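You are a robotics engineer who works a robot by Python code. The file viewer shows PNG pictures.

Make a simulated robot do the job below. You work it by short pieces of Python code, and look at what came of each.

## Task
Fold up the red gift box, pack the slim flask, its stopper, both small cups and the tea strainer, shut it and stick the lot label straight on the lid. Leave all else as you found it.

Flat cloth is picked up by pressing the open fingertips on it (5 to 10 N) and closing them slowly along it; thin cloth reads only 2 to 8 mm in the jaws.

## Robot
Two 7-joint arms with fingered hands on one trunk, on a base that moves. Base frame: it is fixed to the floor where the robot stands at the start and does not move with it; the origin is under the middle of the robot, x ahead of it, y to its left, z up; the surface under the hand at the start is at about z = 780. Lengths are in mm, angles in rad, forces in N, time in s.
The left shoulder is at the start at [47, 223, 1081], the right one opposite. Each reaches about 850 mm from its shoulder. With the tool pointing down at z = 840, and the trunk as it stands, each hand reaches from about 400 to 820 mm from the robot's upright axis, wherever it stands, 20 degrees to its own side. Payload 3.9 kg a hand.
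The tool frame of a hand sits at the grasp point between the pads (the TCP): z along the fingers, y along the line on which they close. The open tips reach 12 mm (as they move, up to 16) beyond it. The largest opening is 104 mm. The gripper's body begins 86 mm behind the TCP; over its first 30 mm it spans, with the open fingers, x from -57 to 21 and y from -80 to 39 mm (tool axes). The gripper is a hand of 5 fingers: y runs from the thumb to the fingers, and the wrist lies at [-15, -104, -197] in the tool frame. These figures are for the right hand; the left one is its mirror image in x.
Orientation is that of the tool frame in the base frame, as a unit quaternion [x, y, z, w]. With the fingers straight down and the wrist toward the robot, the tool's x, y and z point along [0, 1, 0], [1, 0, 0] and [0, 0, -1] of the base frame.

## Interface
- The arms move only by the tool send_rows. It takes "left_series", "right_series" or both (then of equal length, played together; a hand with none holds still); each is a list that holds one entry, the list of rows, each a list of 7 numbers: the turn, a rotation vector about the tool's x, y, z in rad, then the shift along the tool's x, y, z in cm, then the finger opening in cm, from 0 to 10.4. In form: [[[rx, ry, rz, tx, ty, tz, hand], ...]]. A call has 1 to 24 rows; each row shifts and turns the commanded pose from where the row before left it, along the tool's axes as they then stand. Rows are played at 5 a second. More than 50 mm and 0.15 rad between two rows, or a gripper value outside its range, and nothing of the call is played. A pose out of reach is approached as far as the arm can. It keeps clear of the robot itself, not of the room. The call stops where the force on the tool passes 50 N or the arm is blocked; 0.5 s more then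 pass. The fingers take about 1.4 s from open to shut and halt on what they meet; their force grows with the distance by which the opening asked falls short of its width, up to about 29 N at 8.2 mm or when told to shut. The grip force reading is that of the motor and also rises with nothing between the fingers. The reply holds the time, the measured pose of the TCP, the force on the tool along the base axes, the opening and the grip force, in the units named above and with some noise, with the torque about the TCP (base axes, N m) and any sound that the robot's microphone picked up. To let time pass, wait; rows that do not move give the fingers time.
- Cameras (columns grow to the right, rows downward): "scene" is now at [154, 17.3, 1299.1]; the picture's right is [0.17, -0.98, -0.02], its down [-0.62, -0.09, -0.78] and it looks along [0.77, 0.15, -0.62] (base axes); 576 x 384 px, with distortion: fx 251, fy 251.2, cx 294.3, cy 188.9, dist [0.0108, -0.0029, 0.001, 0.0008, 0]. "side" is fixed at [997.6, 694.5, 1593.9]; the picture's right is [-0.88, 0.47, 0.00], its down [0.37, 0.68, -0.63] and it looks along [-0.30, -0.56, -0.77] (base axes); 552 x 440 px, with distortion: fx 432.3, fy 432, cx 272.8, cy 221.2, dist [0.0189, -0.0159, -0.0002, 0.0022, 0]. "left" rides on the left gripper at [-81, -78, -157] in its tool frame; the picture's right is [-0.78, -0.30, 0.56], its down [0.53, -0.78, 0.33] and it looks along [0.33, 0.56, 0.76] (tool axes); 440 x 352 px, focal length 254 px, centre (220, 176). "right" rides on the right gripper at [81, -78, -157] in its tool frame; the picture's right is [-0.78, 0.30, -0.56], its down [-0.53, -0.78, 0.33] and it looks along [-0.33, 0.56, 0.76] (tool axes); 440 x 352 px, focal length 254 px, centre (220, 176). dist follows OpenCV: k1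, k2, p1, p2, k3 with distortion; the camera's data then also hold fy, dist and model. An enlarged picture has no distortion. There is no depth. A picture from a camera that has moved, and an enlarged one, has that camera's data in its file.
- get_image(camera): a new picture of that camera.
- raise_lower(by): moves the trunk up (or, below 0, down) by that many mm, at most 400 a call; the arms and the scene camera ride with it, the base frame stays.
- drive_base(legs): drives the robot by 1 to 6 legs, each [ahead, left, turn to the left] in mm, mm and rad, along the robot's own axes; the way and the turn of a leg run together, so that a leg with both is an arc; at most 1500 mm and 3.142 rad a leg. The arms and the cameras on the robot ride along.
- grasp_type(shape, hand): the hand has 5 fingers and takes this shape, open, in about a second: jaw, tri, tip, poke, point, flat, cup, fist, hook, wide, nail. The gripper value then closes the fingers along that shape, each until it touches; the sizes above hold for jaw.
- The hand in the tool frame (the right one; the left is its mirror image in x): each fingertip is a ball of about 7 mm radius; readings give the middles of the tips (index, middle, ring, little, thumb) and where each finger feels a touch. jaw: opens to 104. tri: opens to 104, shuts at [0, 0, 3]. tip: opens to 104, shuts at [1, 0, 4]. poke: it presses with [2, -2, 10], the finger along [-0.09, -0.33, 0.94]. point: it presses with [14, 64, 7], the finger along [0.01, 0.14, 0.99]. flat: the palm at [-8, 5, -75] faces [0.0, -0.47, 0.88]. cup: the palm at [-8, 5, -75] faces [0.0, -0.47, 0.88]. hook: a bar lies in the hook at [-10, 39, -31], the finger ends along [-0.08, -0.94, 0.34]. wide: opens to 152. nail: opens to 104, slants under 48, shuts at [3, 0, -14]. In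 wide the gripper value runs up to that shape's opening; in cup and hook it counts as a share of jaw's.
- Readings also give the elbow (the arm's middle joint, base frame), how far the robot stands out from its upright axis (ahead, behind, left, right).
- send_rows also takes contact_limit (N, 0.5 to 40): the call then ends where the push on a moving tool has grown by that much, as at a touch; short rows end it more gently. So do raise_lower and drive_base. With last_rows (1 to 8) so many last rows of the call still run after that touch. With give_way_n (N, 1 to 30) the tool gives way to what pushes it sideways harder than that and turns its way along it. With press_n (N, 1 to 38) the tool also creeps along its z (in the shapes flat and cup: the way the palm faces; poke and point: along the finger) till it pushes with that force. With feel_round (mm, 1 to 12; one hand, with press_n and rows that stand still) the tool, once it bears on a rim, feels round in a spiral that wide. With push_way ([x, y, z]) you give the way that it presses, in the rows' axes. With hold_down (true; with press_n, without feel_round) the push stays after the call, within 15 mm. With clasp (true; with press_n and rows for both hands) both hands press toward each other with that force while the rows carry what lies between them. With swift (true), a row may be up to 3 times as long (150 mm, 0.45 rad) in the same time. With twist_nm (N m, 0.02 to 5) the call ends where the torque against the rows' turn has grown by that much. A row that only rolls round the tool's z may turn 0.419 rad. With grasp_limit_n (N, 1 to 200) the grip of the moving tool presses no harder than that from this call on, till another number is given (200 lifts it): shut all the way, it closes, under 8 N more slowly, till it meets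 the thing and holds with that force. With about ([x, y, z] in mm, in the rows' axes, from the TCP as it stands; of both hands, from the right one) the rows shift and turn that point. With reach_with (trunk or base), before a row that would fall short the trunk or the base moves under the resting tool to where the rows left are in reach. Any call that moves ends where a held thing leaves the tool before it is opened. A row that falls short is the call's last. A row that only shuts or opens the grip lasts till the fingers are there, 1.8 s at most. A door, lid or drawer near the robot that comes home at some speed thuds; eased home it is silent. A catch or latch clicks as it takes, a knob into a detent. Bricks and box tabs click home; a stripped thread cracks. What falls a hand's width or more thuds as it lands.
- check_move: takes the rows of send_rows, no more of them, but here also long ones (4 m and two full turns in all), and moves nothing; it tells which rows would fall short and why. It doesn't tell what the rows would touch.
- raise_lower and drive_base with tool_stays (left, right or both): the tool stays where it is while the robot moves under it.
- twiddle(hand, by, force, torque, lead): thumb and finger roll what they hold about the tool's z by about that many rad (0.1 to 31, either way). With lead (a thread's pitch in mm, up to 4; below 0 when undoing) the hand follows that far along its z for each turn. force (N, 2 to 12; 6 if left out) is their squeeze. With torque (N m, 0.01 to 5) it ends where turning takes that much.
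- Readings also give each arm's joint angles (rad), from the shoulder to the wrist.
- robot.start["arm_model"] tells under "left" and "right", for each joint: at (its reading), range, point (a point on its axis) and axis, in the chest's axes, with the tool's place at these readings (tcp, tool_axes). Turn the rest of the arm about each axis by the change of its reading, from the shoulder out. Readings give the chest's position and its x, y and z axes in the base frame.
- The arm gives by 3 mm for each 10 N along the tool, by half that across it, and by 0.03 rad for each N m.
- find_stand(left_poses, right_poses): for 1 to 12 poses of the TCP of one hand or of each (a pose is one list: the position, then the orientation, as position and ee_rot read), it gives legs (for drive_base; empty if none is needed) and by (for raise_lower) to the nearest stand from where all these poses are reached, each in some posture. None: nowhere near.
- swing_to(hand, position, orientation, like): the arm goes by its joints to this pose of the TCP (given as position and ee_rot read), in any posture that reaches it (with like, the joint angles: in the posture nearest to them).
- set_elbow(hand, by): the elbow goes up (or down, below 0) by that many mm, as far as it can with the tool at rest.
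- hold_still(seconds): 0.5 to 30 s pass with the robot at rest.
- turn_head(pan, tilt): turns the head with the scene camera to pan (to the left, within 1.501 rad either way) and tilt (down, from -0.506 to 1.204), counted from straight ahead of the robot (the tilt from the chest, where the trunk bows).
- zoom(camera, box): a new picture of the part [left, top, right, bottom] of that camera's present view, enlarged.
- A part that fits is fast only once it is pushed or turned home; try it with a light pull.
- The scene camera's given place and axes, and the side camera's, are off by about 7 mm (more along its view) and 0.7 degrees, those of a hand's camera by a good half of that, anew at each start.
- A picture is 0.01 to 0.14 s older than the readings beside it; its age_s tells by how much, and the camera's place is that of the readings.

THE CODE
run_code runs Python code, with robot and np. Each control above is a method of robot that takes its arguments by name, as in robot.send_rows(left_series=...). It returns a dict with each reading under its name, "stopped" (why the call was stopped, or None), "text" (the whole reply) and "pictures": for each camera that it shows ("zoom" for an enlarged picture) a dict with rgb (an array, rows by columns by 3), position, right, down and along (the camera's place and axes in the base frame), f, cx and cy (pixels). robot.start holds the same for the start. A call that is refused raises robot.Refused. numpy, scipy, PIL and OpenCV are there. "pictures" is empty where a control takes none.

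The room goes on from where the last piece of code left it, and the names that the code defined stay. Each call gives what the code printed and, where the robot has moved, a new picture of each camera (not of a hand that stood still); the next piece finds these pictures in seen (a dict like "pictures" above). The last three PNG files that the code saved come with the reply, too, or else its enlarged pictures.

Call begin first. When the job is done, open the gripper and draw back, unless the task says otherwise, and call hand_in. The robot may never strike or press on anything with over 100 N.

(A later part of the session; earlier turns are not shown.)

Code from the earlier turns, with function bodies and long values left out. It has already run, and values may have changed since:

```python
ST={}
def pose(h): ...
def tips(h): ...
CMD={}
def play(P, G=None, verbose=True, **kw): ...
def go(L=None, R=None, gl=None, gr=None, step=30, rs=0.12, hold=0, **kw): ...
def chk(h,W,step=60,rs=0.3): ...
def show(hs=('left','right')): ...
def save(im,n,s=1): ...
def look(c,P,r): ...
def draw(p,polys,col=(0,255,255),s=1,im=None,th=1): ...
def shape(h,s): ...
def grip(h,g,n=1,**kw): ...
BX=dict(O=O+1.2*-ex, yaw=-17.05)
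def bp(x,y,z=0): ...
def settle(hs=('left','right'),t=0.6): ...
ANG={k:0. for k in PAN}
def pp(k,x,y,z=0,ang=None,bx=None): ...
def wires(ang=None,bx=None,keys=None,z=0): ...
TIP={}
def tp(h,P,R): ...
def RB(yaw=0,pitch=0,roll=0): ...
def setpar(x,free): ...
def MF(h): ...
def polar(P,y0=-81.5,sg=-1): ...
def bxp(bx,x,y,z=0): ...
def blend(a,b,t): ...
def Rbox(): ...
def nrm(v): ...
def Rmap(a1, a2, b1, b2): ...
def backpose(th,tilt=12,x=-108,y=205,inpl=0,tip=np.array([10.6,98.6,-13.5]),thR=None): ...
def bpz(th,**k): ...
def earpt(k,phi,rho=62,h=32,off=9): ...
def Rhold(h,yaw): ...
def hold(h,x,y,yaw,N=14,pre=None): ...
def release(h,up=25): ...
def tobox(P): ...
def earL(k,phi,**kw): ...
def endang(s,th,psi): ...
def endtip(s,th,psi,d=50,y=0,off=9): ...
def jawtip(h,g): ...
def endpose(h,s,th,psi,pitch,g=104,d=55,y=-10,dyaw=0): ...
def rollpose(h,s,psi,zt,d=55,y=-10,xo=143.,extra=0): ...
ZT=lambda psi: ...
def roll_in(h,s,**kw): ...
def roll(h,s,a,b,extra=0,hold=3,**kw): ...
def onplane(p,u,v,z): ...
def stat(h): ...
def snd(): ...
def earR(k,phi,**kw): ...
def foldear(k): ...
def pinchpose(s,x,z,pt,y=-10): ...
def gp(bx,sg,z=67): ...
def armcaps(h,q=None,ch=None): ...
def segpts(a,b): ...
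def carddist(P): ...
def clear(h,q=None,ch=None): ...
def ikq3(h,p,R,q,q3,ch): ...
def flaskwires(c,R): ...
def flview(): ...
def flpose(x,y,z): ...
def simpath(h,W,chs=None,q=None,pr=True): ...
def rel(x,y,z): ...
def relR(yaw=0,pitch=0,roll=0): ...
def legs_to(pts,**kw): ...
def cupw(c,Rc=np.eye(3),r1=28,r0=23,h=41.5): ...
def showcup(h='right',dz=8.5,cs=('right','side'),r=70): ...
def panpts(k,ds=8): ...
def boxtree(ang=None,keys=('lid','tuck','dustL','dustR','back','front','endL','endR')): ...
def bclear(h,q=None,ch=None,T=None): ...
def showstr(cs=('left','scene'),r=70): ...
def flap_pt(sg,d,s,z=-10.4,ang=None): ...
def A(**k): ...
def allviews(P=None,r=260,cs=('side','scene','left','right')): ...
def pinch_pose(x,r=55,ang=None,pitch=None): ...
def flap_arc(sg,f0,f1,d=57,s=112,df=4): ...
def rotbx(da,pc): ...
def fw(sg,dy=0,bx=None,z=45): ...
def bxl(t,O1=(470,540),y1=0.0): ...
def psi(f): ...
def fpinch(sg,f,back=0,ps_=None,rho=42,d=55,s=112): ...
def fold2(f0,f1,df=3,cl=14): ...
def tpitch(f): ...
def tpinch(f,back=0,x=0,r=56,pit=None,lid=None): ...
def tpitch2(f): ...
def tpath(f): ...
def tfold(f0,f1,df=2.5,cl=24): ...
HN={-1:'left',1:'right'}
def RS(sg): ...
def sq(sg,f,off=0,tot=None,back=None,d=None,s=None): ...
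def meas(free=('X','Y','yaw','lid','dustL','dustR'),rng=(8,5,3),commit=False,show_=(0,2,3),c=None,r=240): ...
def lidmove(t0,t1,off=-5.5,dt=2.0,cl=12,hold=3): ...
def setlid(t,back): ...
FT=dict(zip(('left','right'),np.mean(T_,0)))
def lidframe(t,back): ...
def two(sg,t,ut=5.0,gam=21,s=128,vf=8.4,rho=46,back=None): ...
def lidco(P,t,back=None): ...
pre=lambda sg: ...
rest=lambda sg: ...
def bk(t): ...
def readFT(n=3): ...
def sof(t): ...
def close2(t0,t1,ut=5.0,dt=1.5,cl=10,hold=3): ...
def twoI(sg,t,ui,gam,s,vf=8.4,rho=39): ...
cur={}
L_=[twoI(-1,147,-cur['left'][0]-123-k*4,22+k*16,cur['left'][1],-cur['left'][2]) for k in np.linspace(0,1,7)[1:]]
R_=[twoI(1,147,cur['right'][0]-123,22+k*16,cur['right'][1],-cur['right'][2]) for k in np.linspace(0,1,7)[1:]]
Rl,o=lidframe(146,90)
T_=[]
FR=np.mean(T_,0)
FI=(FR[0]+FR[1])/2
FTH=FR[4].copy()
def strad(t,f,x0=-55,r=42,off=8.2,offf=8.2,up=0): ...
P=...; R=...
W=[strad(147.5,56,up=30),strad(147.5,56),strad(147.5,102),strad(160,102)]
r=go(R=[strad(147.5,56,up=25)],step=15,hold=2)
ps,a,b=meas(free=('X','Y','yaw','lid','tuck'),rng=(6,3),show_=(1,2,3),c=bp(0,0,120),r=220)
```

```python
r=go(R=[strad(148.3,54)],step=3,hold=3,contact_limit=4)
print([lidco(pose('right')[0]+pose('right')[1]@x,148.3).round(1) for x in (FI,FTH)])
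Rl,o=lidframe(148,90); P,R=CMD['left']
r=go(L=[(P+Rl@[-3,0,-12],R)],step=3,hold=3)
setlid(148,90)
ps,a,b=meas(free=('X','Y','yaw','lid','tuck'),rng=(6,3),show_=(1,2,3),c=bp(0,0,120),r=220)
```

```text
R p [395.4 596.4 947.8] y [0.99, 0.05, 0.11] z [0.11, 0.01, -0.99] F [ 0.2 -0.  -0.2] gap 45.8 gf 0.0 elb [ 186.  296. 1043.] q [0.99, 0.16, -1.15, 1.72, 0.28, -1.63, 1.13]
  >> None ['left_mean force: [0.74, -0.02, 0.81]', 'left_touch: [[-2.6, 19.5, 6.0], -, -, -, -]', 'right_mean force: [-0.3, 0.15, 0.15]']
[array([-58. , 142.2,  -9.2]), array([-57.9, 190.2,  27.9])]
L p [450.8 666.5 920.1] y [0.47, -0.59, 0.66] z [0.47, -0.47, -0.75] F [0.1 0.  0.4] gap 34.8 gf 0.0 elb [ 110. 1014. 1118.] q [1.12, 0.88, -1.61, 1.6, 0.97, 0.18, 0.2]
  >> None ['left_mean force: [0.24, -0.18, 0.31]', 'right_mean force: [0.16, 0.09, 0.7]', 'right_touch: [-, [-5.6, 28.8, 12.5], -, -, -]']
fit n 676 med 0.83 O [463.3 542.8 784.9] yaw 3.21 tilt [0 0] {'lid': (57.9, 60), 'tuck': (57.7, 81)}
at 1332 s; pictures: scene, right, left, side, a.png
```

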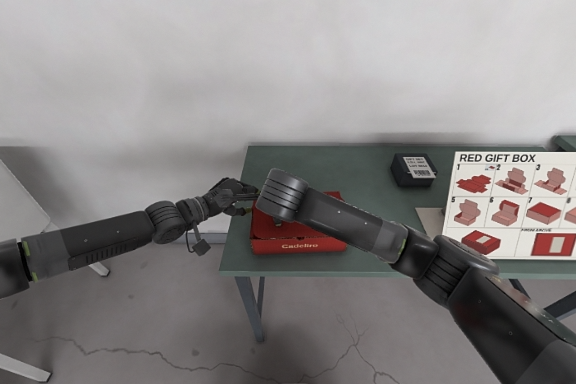

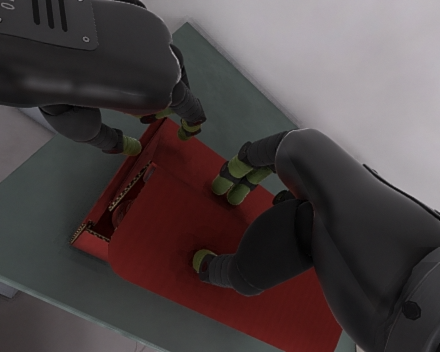

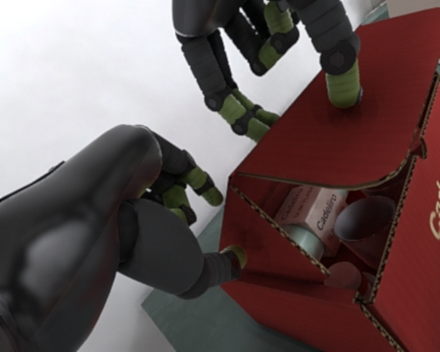

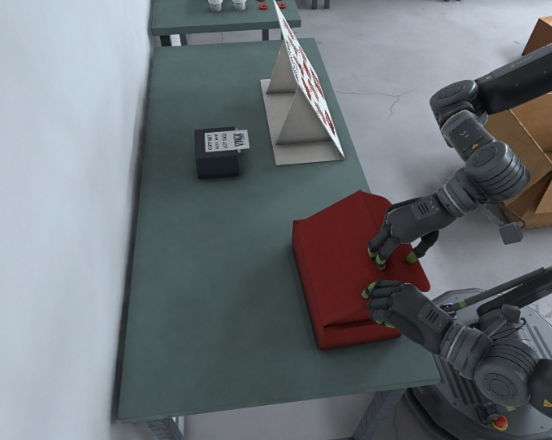

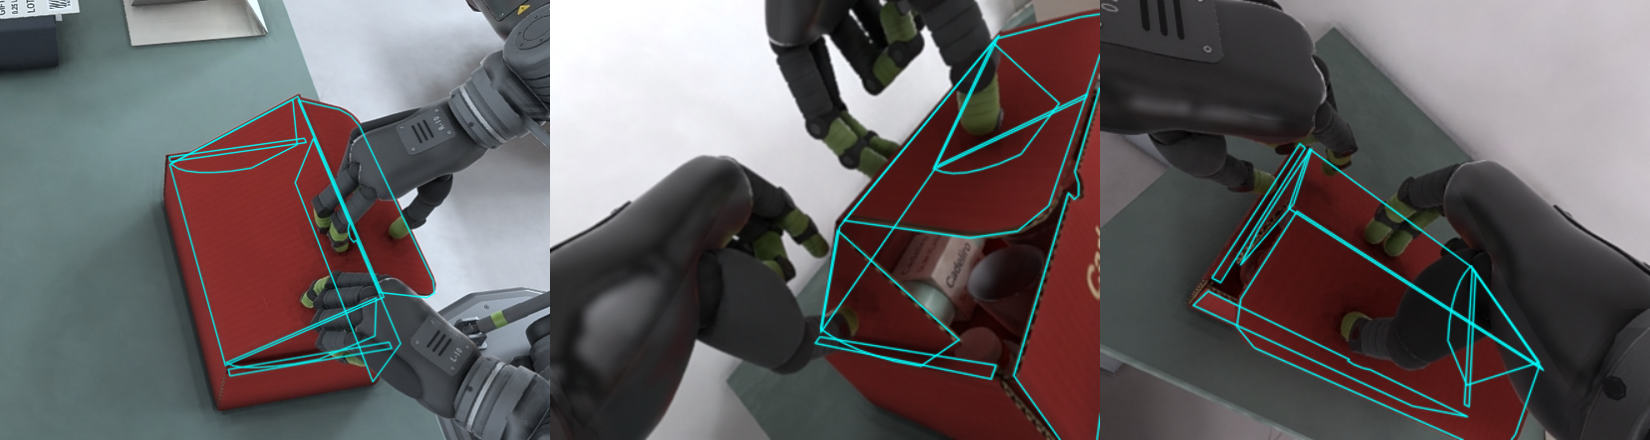

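```python
BX.update(b); settle(['left'])
P,R=CMD['left']; ex=bp(1,0,0)-bp(0,0,0); ey=bp(0,1,0)-bp(0,0,0)
RA=RB(3,0,-47)
r=go(L=[(P-ex*50+[0,0,10],R),(bp(-215,70,140),RB(0,10,-45))],step=15)
shape('left','poke'); settle(['left']); TIP['left']=np.array([-2.3,0.3,3.1])
W=[tp('left',bp(-165,125,90),RA),tp('left',bp(-108,112,58),RA)]
r1=chk('left',W+[tp('left',bp(-108,90,58),RA)])
if 'every row' in r1['text']:
    r=go(L=W,step=12,hold=2,contact_limit=3); settle(['left'])
    r=go(L=[tp('left',bp(-108,96,58),RA)],step=4,hold=2,contact_limit=2); 
    for i in range(7):
        if 'left_touch' in r['text']: break
        r=go(L=[(CMD['left'][0]-ey*1.2,None)],hold=2,verbose=False)
        print(tobox(tips('left')[0]).round(1),'left_touch' in r['text'])
ps,a,b=meas(free=('X','Y','yaw','lid','tuck'),rng=(6,3),show_=(1,2,3),c=bp(0,0,120),r=220)
```

```text
L p [521.6 760.3 926.3] y [0.98, 0.17, 0.12] z [0.21, -0.69, -0.69] F [ 0.3 -1.   0.1] gap 34.8 gf 0.0 elb [ 118. 1015. 1134.] q [1.21, 0.88, -1.55, 1.38, 1.42, -0.19, 0.9]
left every row is in reach
left fingertips at the last pose, as now bent (base frame): [[749.0, 412.0, 841.0], [756.0, 455.0, 867.0], [757.0, 472.0, 861.0], [758.0, 485.0, 856.0], [752.0, 441.0, 874.0]]
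L p [570.  667.9 844.3] y [0.99, 0.11, -0.0] z [0.08, -0.72, -0.69] F [-0.5  0.   0.6] gap 0.0 gf 0.0 elb [ 173.  898. 1071.] q [1.06, 0.44, -1.33, 0.83, 1.91, -0.37, 0.24]
  >> stopped in row 14 (left hand): the force on the tool changed by as much as was asked; the commanded pose now lies on the row's line, as far along as the tool got ['right_touch: [-, [-3.5, 28.0, 11.0], -, -, -]', "stopped in row 14 (left hand): the force on the tool changed by as much as was asked; the commanded pose now lies on the row's line, as far along as the tool got"]
L p [564.7 666.6 845.9] y [0.99, 0.11, -0.0] z [0.08, -0.72, -0.69] F [ 0.3 -0.2  0.1] gap 0.0 gf 0.1 elb [ 172.  904. 1071.] q [1.07, 0.46, -1.36, 0.87, 1.89, -0.35, 0.28]
  >> stopped in row 3 (left hand): the force on the tool changed by as much as was asked; the commanded pose now lies on the row's line, as far along as the tool got ['left_touch: [-, -, -, -, [-0.9, -29.5, -24.1]]', 'right_touch: [-, [-7.6, 28.2, 12.0], -, -, [0.1, -28.0, 10.5]]', "stopped in row 3 (left hand): the force on the tool changed by as much as was asked; the commanded pose now lies on the row's line, as far along as the tool got"]
fit n 608 med 0.74 O [459.5 539.1 784.9] yaw 3.77 tilt [0 0] {'lid': (56.9, 85), 'tuck': (58.6, 60)}
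at 1346 s; pictures: scene, left, side, a.png
```

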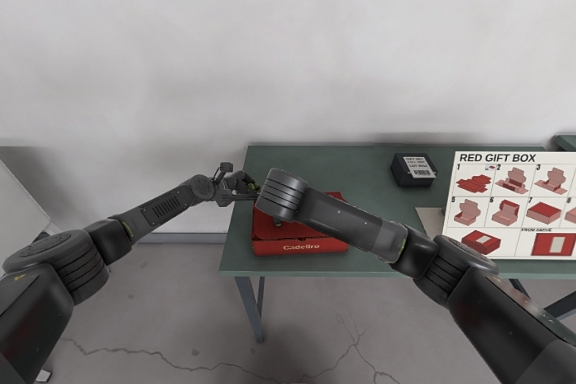

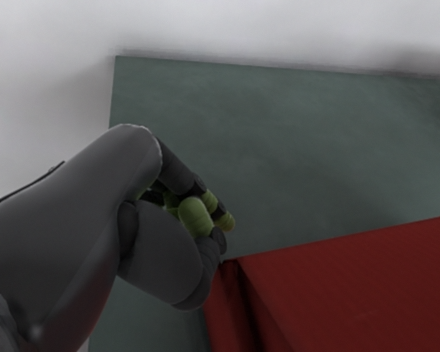

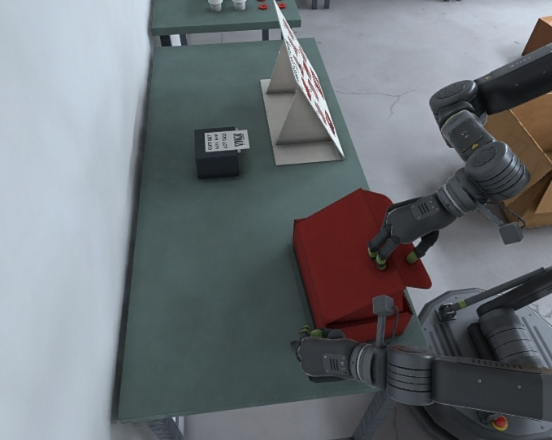

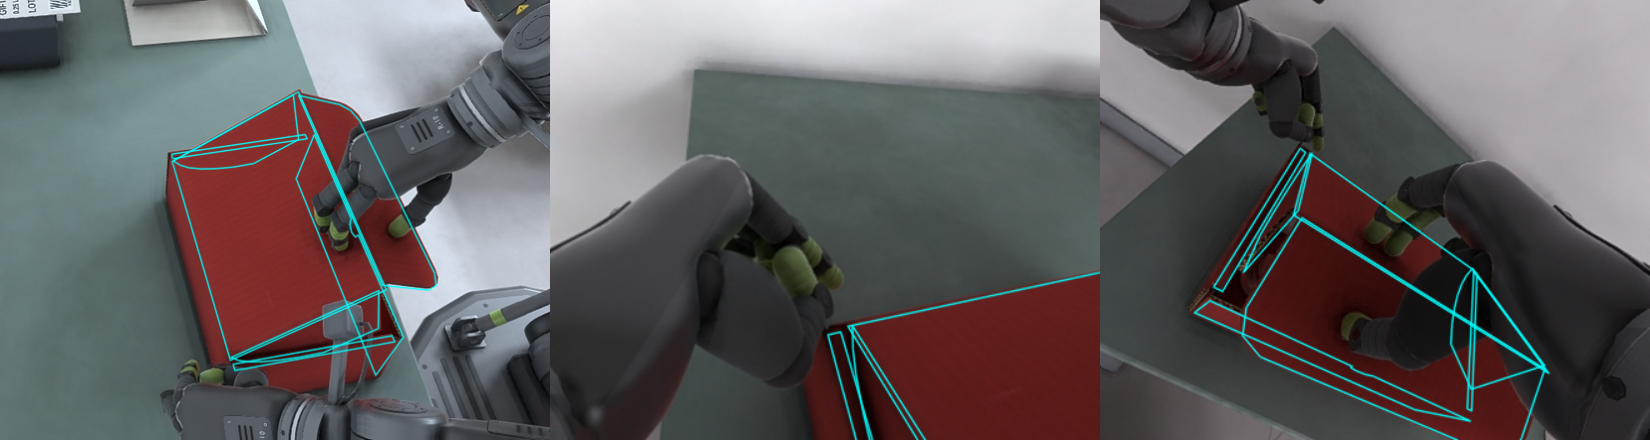

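```python
BX.update(b); ANG.update(a); settle(['left'])
ex=bp(1,0,0)-bp(0,0,0); ey=bp(0,1,0)-bp(0,0,0)
print(tobox(tips('left')[0]))
RA=RB(-7,0,-47)
W=[tp('left',bp(-118,114,66),RB(-2,0,-47)),tp('left',bp(-118,104,68),RA)]
r1=chk('left',W+[tp('left',bp(-118,90,68),RA)])
if 'every row' in r1['text']:
    r=go(L=W,step=4,rs=0.04,hold=2); settle(['left'])
    r=go(L=[tp('left',bp(-118,97,68),RA)],step=3,hold=2); print(tobox(tips('left')[0]).round(1))
    for i in range(8):
        if 'left_touch' in r['text']: break
        r=go(L=[(CMD['left'][0]-ey*1.2,None)],hold=2,verbose=False)
        print(tobox(tips('left')[0]).round(1),'left_touch' in r['text'])
show()
ps,a,b=meas(free=('X','Y','yaw','lid','tuck'),rng=(6,3),show_=(1,2,3),c=bp(0,0,120),r=220)
```

```text
[-117.   114.    58.4]
left every row is in reach
left fingertips at the last pose, as now bent (base frame): [[747.0, 419.0, 854.0], [761.0, 461.0, 880.0], [765.0, 478.0, 873.0], [768.0, 490.0, 869.0], [755.0, 448.0, 887.0]]
L p [556.8 667.1 855.6] y [1.0, -0.05, 0.0] z [-0.04, -0.74, -0.68] F [-0.5  0.5 -0.1] gap 0.0 gf 0.0 elb [ 172.  894. 1065.] q [1.04, 0.42, -1.17, 0.76, 2.01, -0.58, -0.06]
  >> None ['left_mean force: [0.02, -0.13, -0.07]', 'right_mean force: [-0.49, -0.1, 1.34]', 'right_touch: [-, -, -, -, [0.9, -28.8, 9.6]]']
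L p [548.1 667.3 853.2] y [1.0, -0.05, -0.0] z [-0.04, -0.73, -0.69] F [-0.2  0.6  0.7] gap 0.0 gf 0.1 elb [ 169.  900. 1063.] q [1.03, 0.45, -1.19, 0.82, 1.99, -0.55, -0.01]
  >> None ['left_mean force: [0.06, -0.16, 0.16]', 'right_mean force: [-0.07, -0.6, 0.6]', 'right_touch: [-, -, -, -, [-0.3, -28.2, 10.1]]']
[-118.5   97.3   67.6]
[-117.4   97.6   66.9] False
[-117.7   95.9   66.3] False
[-117.3   94.5   67.2] False
[-118.1   93.7   66. ] False
[-116.7   93.1   66.9] False
[-118.1   92.4   66.6] False
[-116.8   88.4   67.5] False
[-117.4   89.    68.6] True
L p [540.  665.6 854.2] y [1.0, -0.05, 0.0] z [-0.04, -0.73, -0.68] F [ 0.   0.  -1.5] gap 0.0 gf 0.1 elb [ 164.  912. 1064.] q [1.02, 0.49, -1.22, 0.89, 1.96, -0.52, 0.04]
R p [395.5 596.2 948.1] y [0.99, 0.06, 0.1] z [0.1, 0.0, -0.99] F [-0.2  0.3  1.9] gap 45.2 gf 0.0 elb [ 187.  297. 1042.] q [0.99, 0.16, -1.15, 1.72, 0.28, -1.64, 1.13]
  >> None ['left_mean force: [0.18, -0.02, -0.07]', 'left_touch: [[-1.4, -5.3, 3.6], -, -, -, -]', 'right_mean force: [-0.18, 0.04, 0.92]', 'right_touch: [-, -, -, -, [-0.4, -27.9, 10.7]]']
fit n 604 med 0.65 O [459.5 539.1 784.9] yaw 3.77 tilt [0 0] {'lid': (56.7, 94), 'tuck': (59.2, 60)}
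at 1357 s; pictures: scene, left, side, a.png
```

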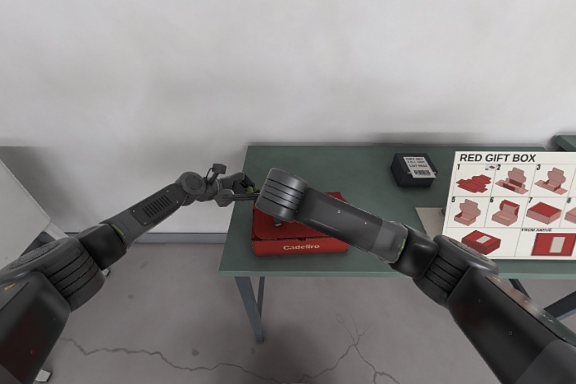

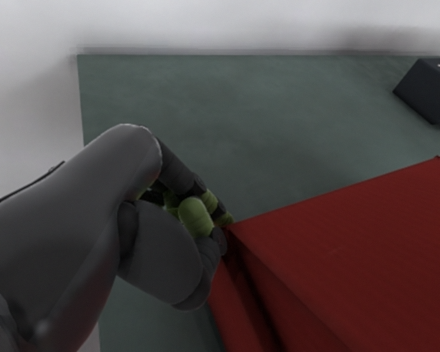

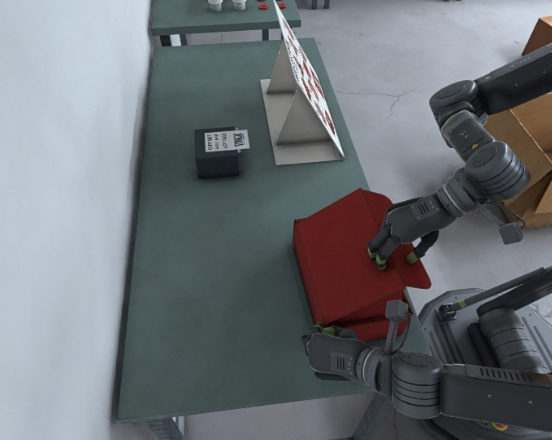

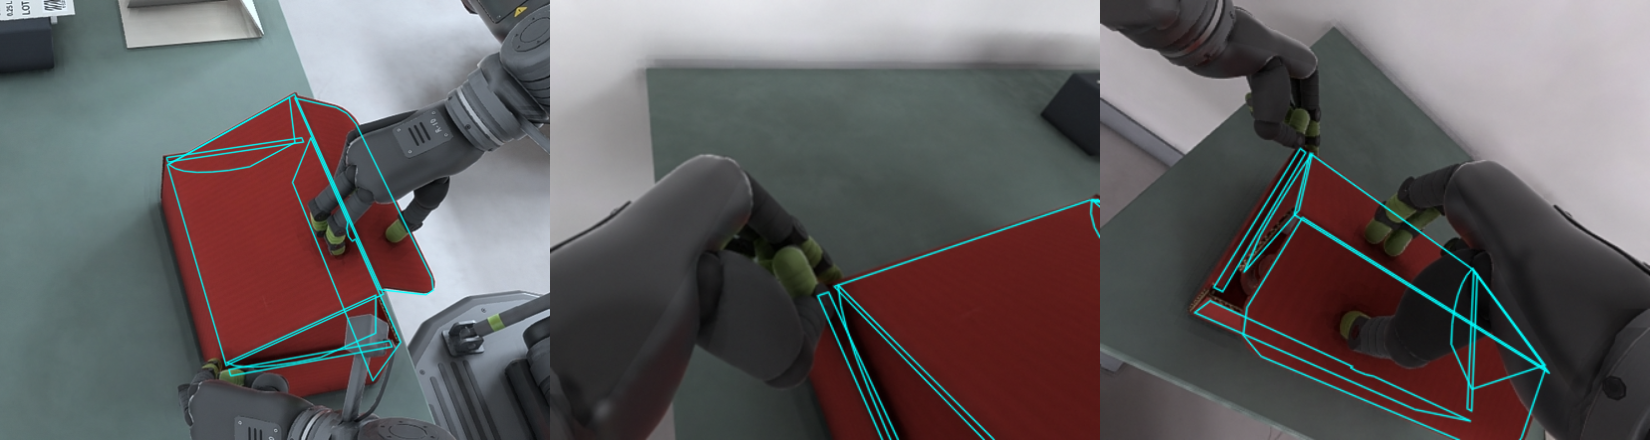

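```python
BX.update(b); ANG.update(a); settle(['right'])
print([lidco(pose('right')[0]+pose('right')[1]@x,146.7).round(1) for x in (FI,FTH)])
fs=np.linspace(59,82,13)[1:]
W=[strad(146.7,f,x0=np.interp(f,[59,72],[-62,-70]),r=np.interp(f,[59,102],[44,42])) for f in fs]
r=play({'right':W+W[-1:]*3},contact_limit=9)
ANG['tuck']=80
ps,a,b=meas(free=('X','Y','yaw','lid','tuck'),rng=(10,6,3),show_=(0,1,3),c=bp(0,-20,110),r=200)
```

```text
[array([-61.1, 138.5,  -8. ]), array([-61.6, 185.3,  30.5])]
R p [396.  604.6 940.3] y [0.93, 0.06, 0.36] z [0.36, 0.02, -0.93] F [-1.9 -0.2  1.4] gap 45.3 gf 0.1 elb [ 173.  286. 1023.] q [0.92, 0.19, -1.28, 1.81, -0.04, -1.54, 1.25]
  >> None ['left_mean force: [2.33, -0.46, -0.38]', 'left_touch: [[-2.9, -6.0, 2.6], -, -, -, -]', 'right_mean force: [-2.27, 0.63, 1.6]', 'right_touch: [-, -, -, -, [-1.2, -30.0, 10.3]]']
fit n 553 med 0.99 O [459.5 539.6 784.9] yaw 3.85 tilt [0 0] {'lid': (56.3, 48), 'tuck': (79.0, 43)}
at 1361 s; pictures: scene, right, side, a.png
```

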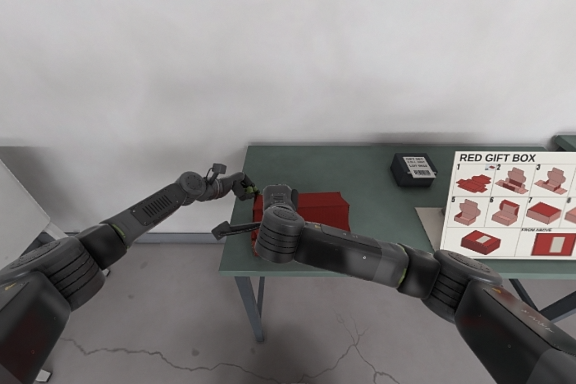

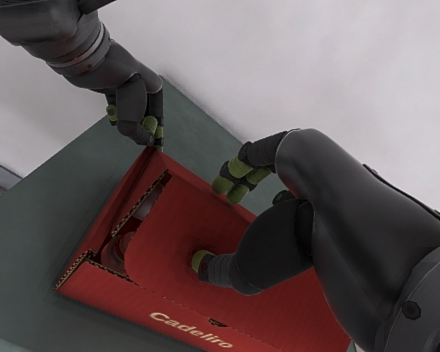

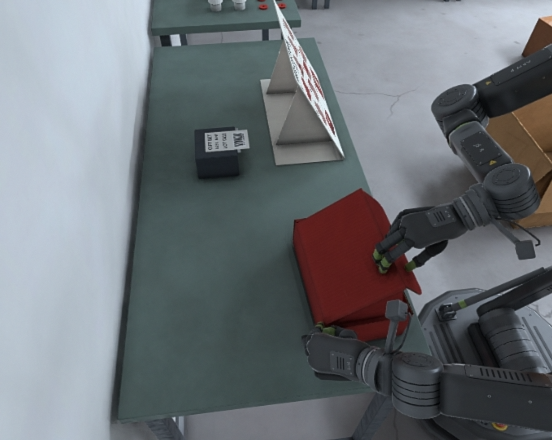

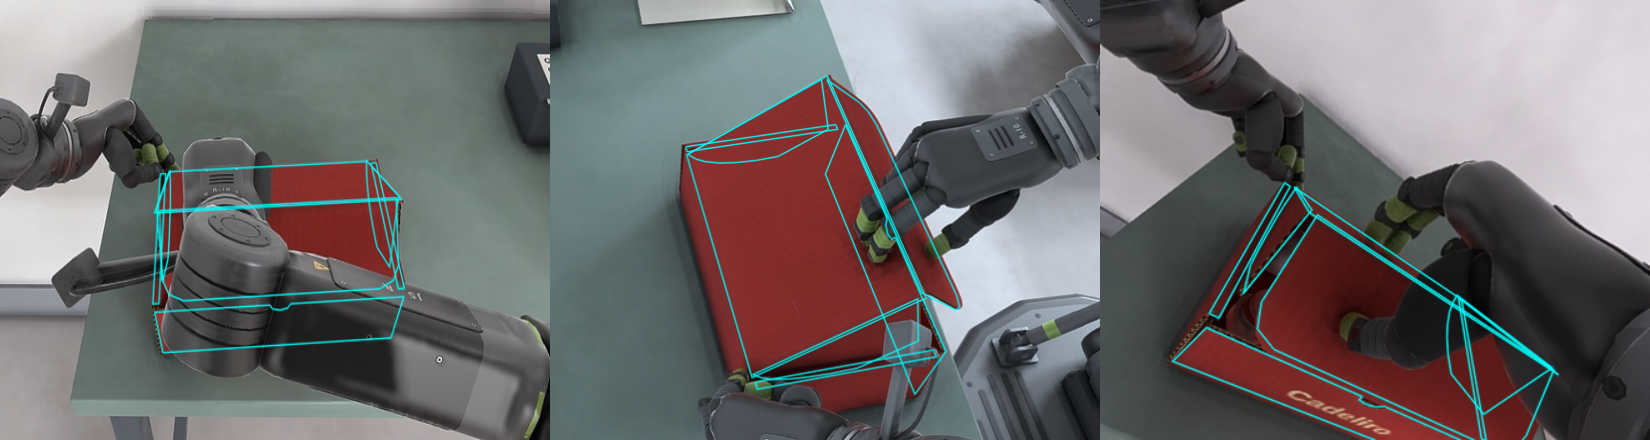

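```python
fs=np.linspace(82,105,13)[1:]
W=[strad(146.7,f,x0=-70,r=np.interp(f,[59,102],[44,42])) for f in fs]
r=play({'right':W+W[-1:]*3},contact_limit=9)
ANG['tuck']=100
ps,a,b=meas(free=('X','Y','yaw','lid','tuck'),rng=(10,6,3),show_=(0,1,3),c=bp(0,-20,110),r=200)
pz=look('right',bp(-100,-82,88),55)
im=draw(pz,wires(a,b,keys=['tuck','front','stripL'],z=-1.5))
save(np.hstack([pz['rgb'],im]),'b.png',1.5)
print(tobox(pp('tuck',0,397,-3,a,b)),tobox(pp('front',0,-162.5,0,a,b)))
```

```text
R p [407.3 604.6 930.9] y [0.91, 0.06, 0.4] z [0.4, 0.02, -0.92] F [-3.5 -0.1  1.2] gap 44.8 gf 0.0 elb [ 173.  285. 1023.] q [0.92, 0.19, -1.31, 1.76, -0.09, -1.48, 1.29]
  >> None ['left_mean force: [2.03, -0.88, -0.07]', 'left_touch: [[-2.6, -3.0, 4.2], -, -, -, -]', 'right_mean force: [-3.86, 0.85, 2.27]', 'right_touch: [-, -, -, -, [-0.6, -27.4, 7.8]]']
fit n 545 med 0.97 O [460.9 540.1 784.9] yaw 3.47 tilt [0 0] {'lid': (55.7, 40), 'tuck': (94.9, 12)}
[ -1.4 -86.5 104.9] [ -1.4 -87.   79.2]
at 1364 s; pictures: scene, right, side, a.png, b.png
```

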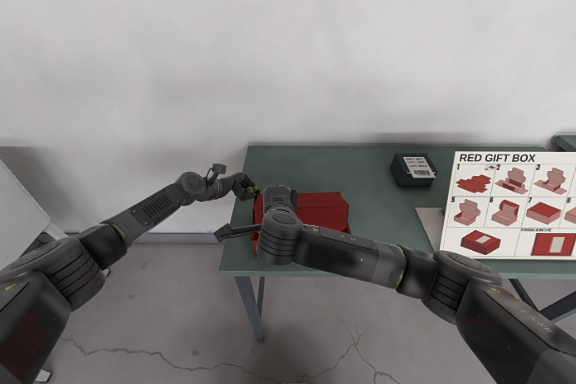

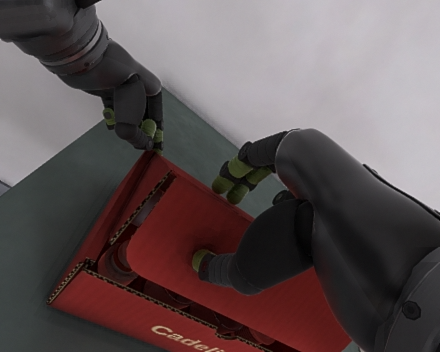

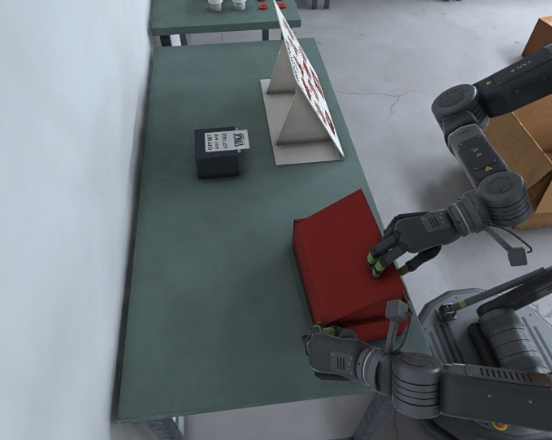

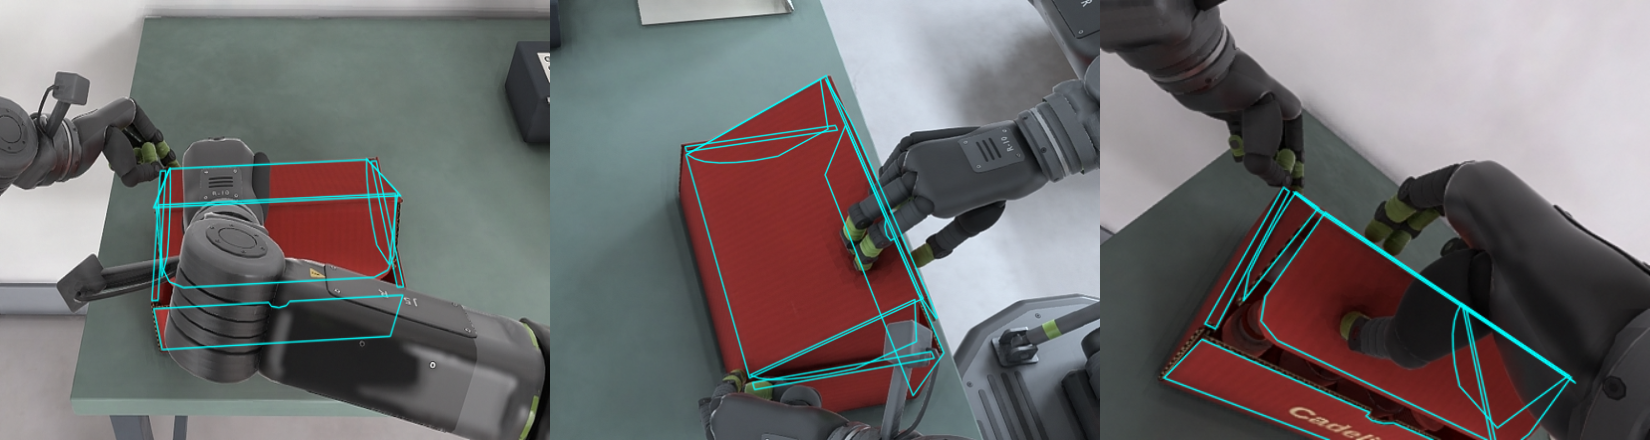

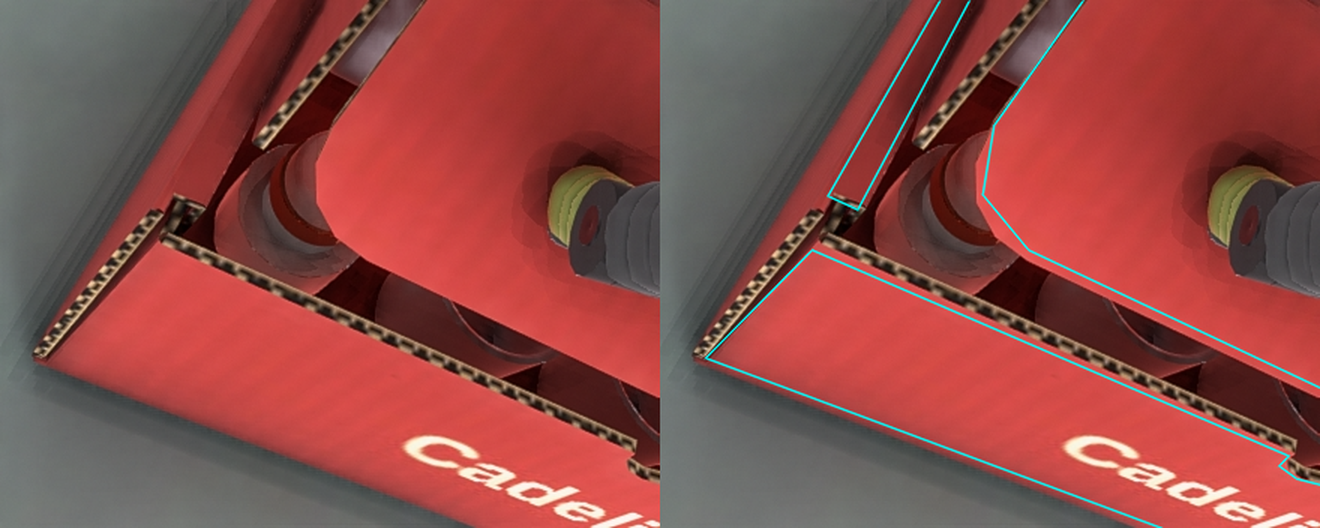

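```python
BX.update(b); ANG.update(a); ANG['front']=86.5
fs=np.linspace(104,112,6)[1:]
W=[strad(146.7,f,x0=-69,r=42) for f in fs]
r=play({'right':W+W[-1:]*3},contact_limit=6)
ANG['tuck']=101
ps,a,b=meas(free=('X','Y','yaw','lid','tuck'),rng=(6,3),show_=(0,1,3),c=bp(0,-20,110),r=200)
pz=look('right',bp(-100,-82,88),55)
im=draw(pz,wires(a,b,keys=['tuck','front','stripL'],z=-3))
save(np.hstack([pz['rgb'],im]),'b.png',1.5)
print(tobox(pp('tuck',0,397,-3,a,b)),tobox(pp('front',0,-162.5,0,a,b)))
print([lidco(t,90+a['lid']).round(1) for t in tips('right')[[0,1,4]]])
```

```text
R p [413.7 604.5 928. ] y [0.92, 0.06, 0.38] z [0.38, 0.02, -0.92] F [-4.4 -0.6  1.3] gap 44.5 gf 0.0 elb [ 175.  287. 1023.] q [0.93, 0.18, -1.3, 1.73, -0.06, -1.47, 1.28]
  >> None ['left_mean force: [4.23, -1.66, -0.87]', 'left_touch: [[-2.0, -5.2, 5.0], -, -, -, -]', 'right_mean force: [-4.62, 1.25, 2.34]', 'right_touch: [-, -, -, -, [-0.4, -25.2, 6.9]]']
fit n 524 med 1.12 O [460.4 540.5 784.9] yaw 3.76 tilt [0 0] {'lid': (55.5, 44), 'tuck': (92.6, 6)}
[  0.1 -90.9 107.1] [  0.  -85.4  79.4]
[array([-75.4, 118.6,  -4.7]), array([-59.1, 118.5,  -4.2]), array([-67.4, 152. ,  45.3])]
at 1366 s; pictures: scene, right, side, a.png, b.png
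```

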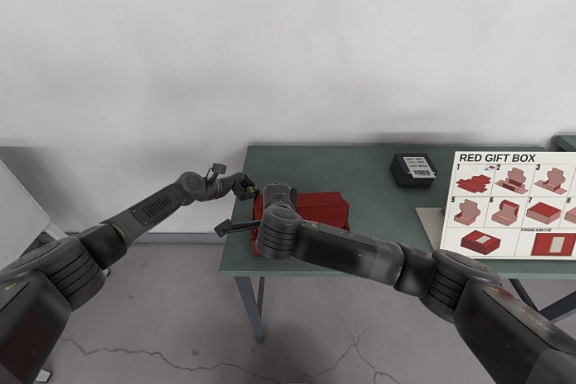

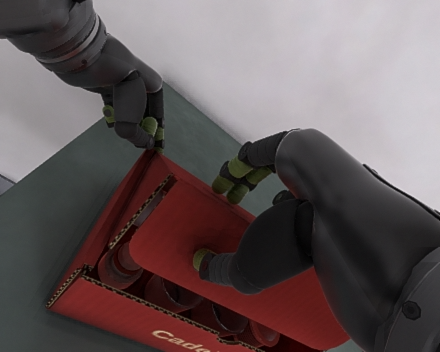

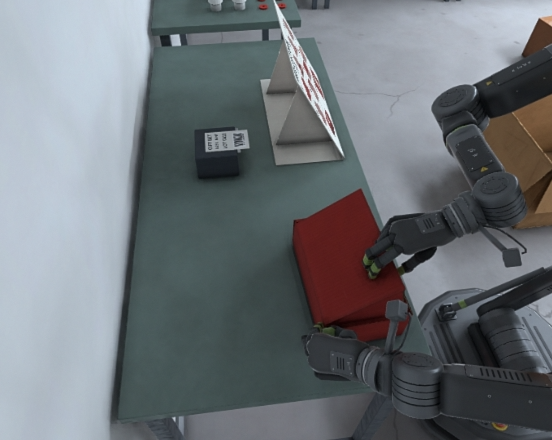

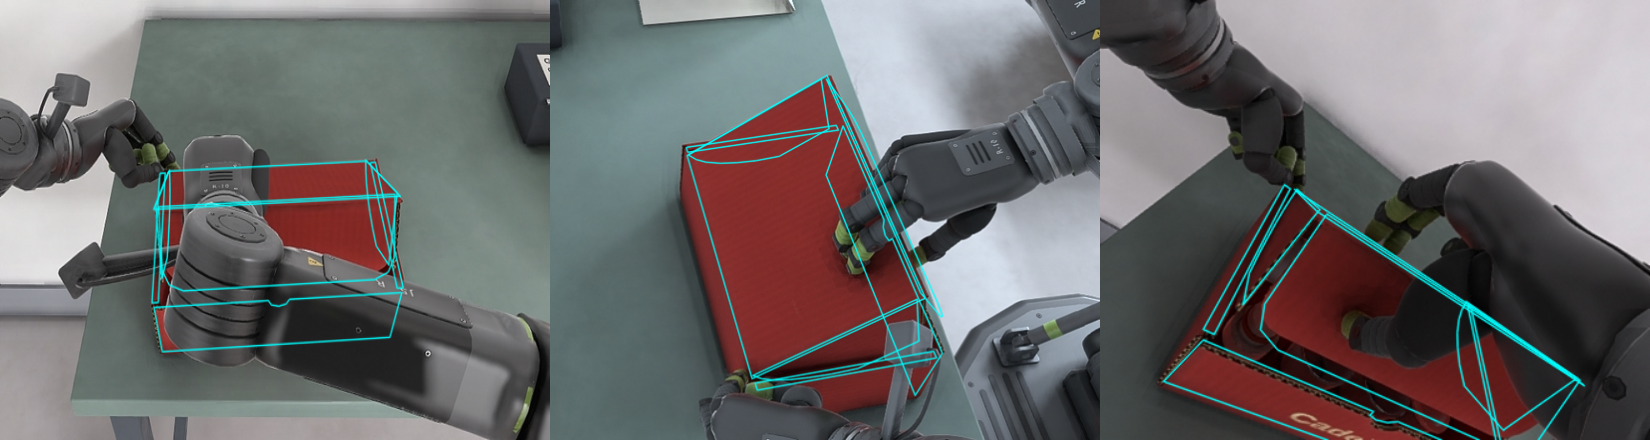

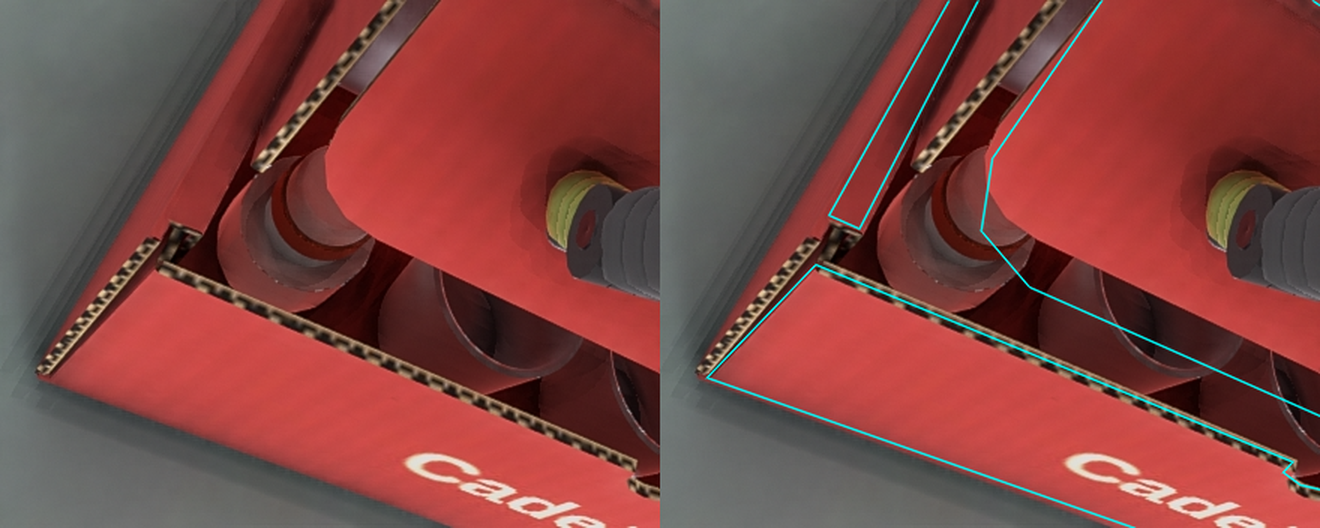

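```python
ims=[]
for lid,f in ((55.5,104),(56.5,104),(56.5,107)):
    a2={**a,'lid':lid,'tuck':f}
    ims.append(draw(pz,wires(a2,b,keys=['tuck','front','dustL'],z=-3)))
    print(lid,f,tobox(pp('tuck',0,397,-3,a2,b)))
save(np.hstack(ims),'b.png',1.3)
```

```text
55.5 104 [ -0.  -77.7 100.3]
56.5 104 [ -0.  -78.   97.6]
56.5 107 [ -0.  -74.3  96.3]
at 1366 s; pictures: b.png
```

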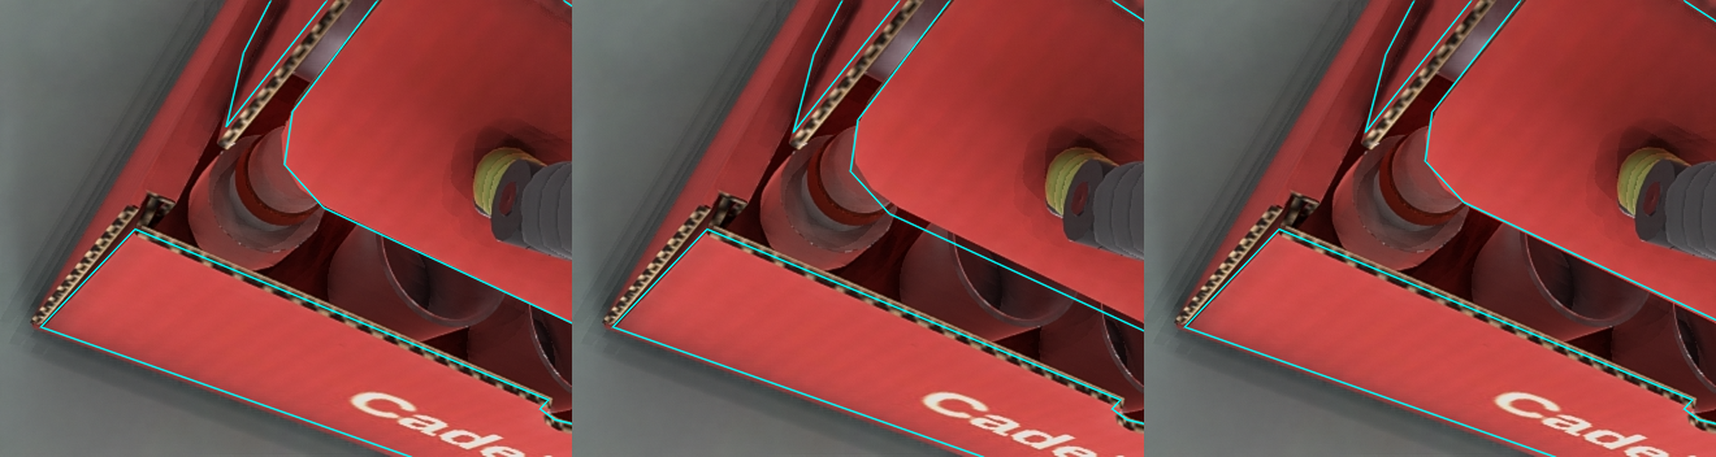

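```python
ts=np.linspace(146.7,160.5,13)[1:]
W=[strad(t,np.interp(t,[146.7,152,160.5],[111.5,110.5,109]),x0=-69,r=np.interp(t,[146.7,160.5],[42,39])) for t in ts]
r=play({'right':W+W[-1:]*3},contact_limit=5); snd()
setlid(159,90); ANG['tuck']=103
ps,a,b=meas(free=('X','Y','yaw','lid'),rng=(6,3),show_=(0,1,3),c=bp(0,-20,100),r=200)
pz=look('right',bp(-95,-82,85),60)
save(pz['rgb'],'b.png',1.6)
```

```text
R p [401.3 603.8 896.4] y [0.84, 0.05, 0.53] z [0.53, 0.03, -0.85] F [-4.  -0.8  2.2] gap 46.2 gf 0.1 elb [ 149.  279. 1000.] q [0.83, 0.22, -1.4, 1.73, -0.35, -1.41, 1.42]
  >> None ['left_mean force: [4.29, -1.21, -1.95]', 'left_touch: [[-4.7, -10.8, 2.4], -, -, -, -]', 'right_mean force: [-3.62, 1.42, 2.27]', 'right_touch: [-, [-8.3, 24.6, 8.1], -, -, [0.3, -25.2, 6.3]]']
fit n 666 med 1.17 O [458.1 540.6 784.9] yaw 4.74 tilt [0 0] {'lid': (68.4, 38)}
at 1369 s; pictures: scene, right, side, a.png, b.png
```

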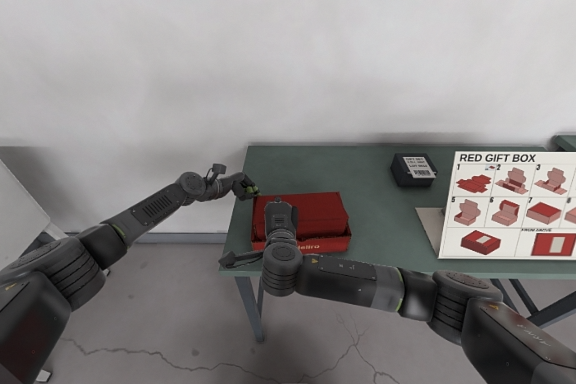

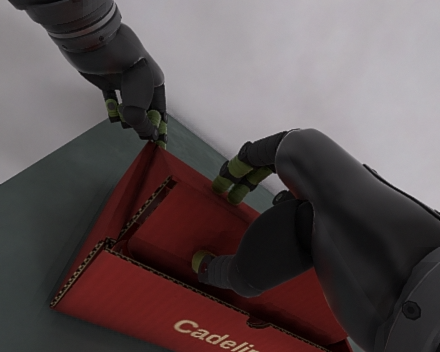

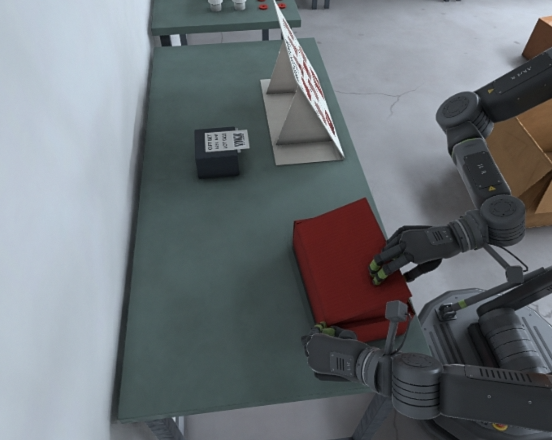

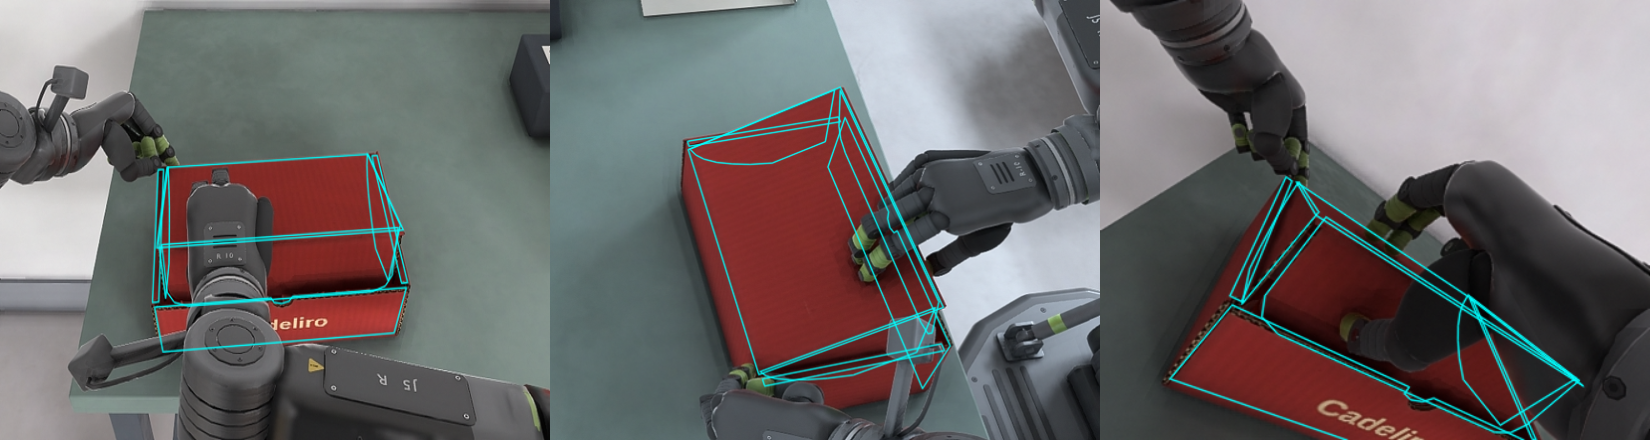

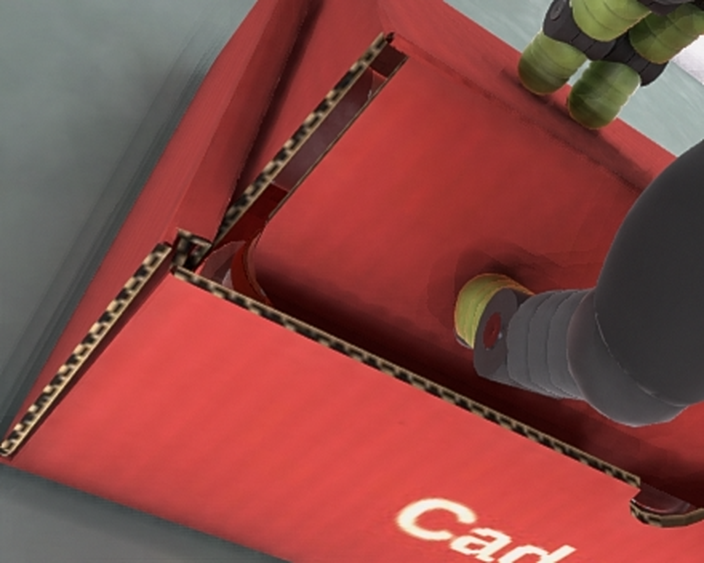

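```python
BX.update(b); ANG.update(a)
P,R=CMD['right']; F0=P+R@FI; pit0=np.degrees(np.arcsin(R[2,1])); print(pit0,lidco(F0,158.4))
W=[]
for k in np.linspace(0,1,11)[1:]:
    Rk=RB(0,pit0*(1-k),0); W.append((F0-Rk@FI,Rk))
r=play({'right':W+W[-1:]*3},contact_limit=6); snd()
ey=bp(0,1,0)-bp(0,0,0); ex=bp(1,0,0)-bp(0,0,0)
P,R=CMD['left']
r=go(L=[(P+ey*15-ex*5,R),(P+ey*10-ex*70+[0,0,40],R)],step=10,hold=2)
ANG['tuck']=97
ps,a,b=meas(free=('X','Y','yaw','lid'),rng=(6,3),show_=(0,1,3),c=bp(0,-20,100),r=200)
pz=look('right',bp(-95,-82,85),60)
save(pz['rgb'],'b.png',1.6)
```

```text
32.42645501965796 [-68.9 113.   -5.5]
R p [401.5 603.3 914.6] y [1.0, 0.08, 0.0] z [0.0, 0.0, -1.0] F [1.4 0.  3.7] gap 43.6 gf 0.0 elb [ 187.  305. 1038.] q [0.99, 0.13, -1.16, 1.59, 0.37, -1.56, 1.09]
  >> None ['left_mean force: [1.58, -0.2, -0.59]', 'left_touch: [[-4.2, -12.5, 0.8], -, -, -, -]', 'right_mean force: [0.28, -0.52, 2.78]', 'right_touch: [-, [-10.4, 28.4, 12.0], -, -, [0.2, -22.5, 4.8]]']
L p [544.  738.9 890.1] y [1.0, -0.05, -0.0] z [-0.04, -0.73, -0.68] F [ 0.3 -0.2  0.6] gap 0.0 gf 0.0 elb [ 155.  946. 1082.] q [1.06, 0.6, -1.16, 0.89, 2.04, -0.66, -0.04]
  >> None ['left_mean force: [0.34, -0.08, -0.08]', 'right_mean force: [0.18, -0.05, 2.29]', 'right_touch: [-, [-11.1, 27.9, 11.5], -, -, -]']
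fit n 710 med 1.36 O [456.2 541.1 784.9] yaw 5.12 tilt [0 0] {'lid': (67.8, 51)}
at 1375 s; pictures: scene, right, left, side, a.png, b.png
```

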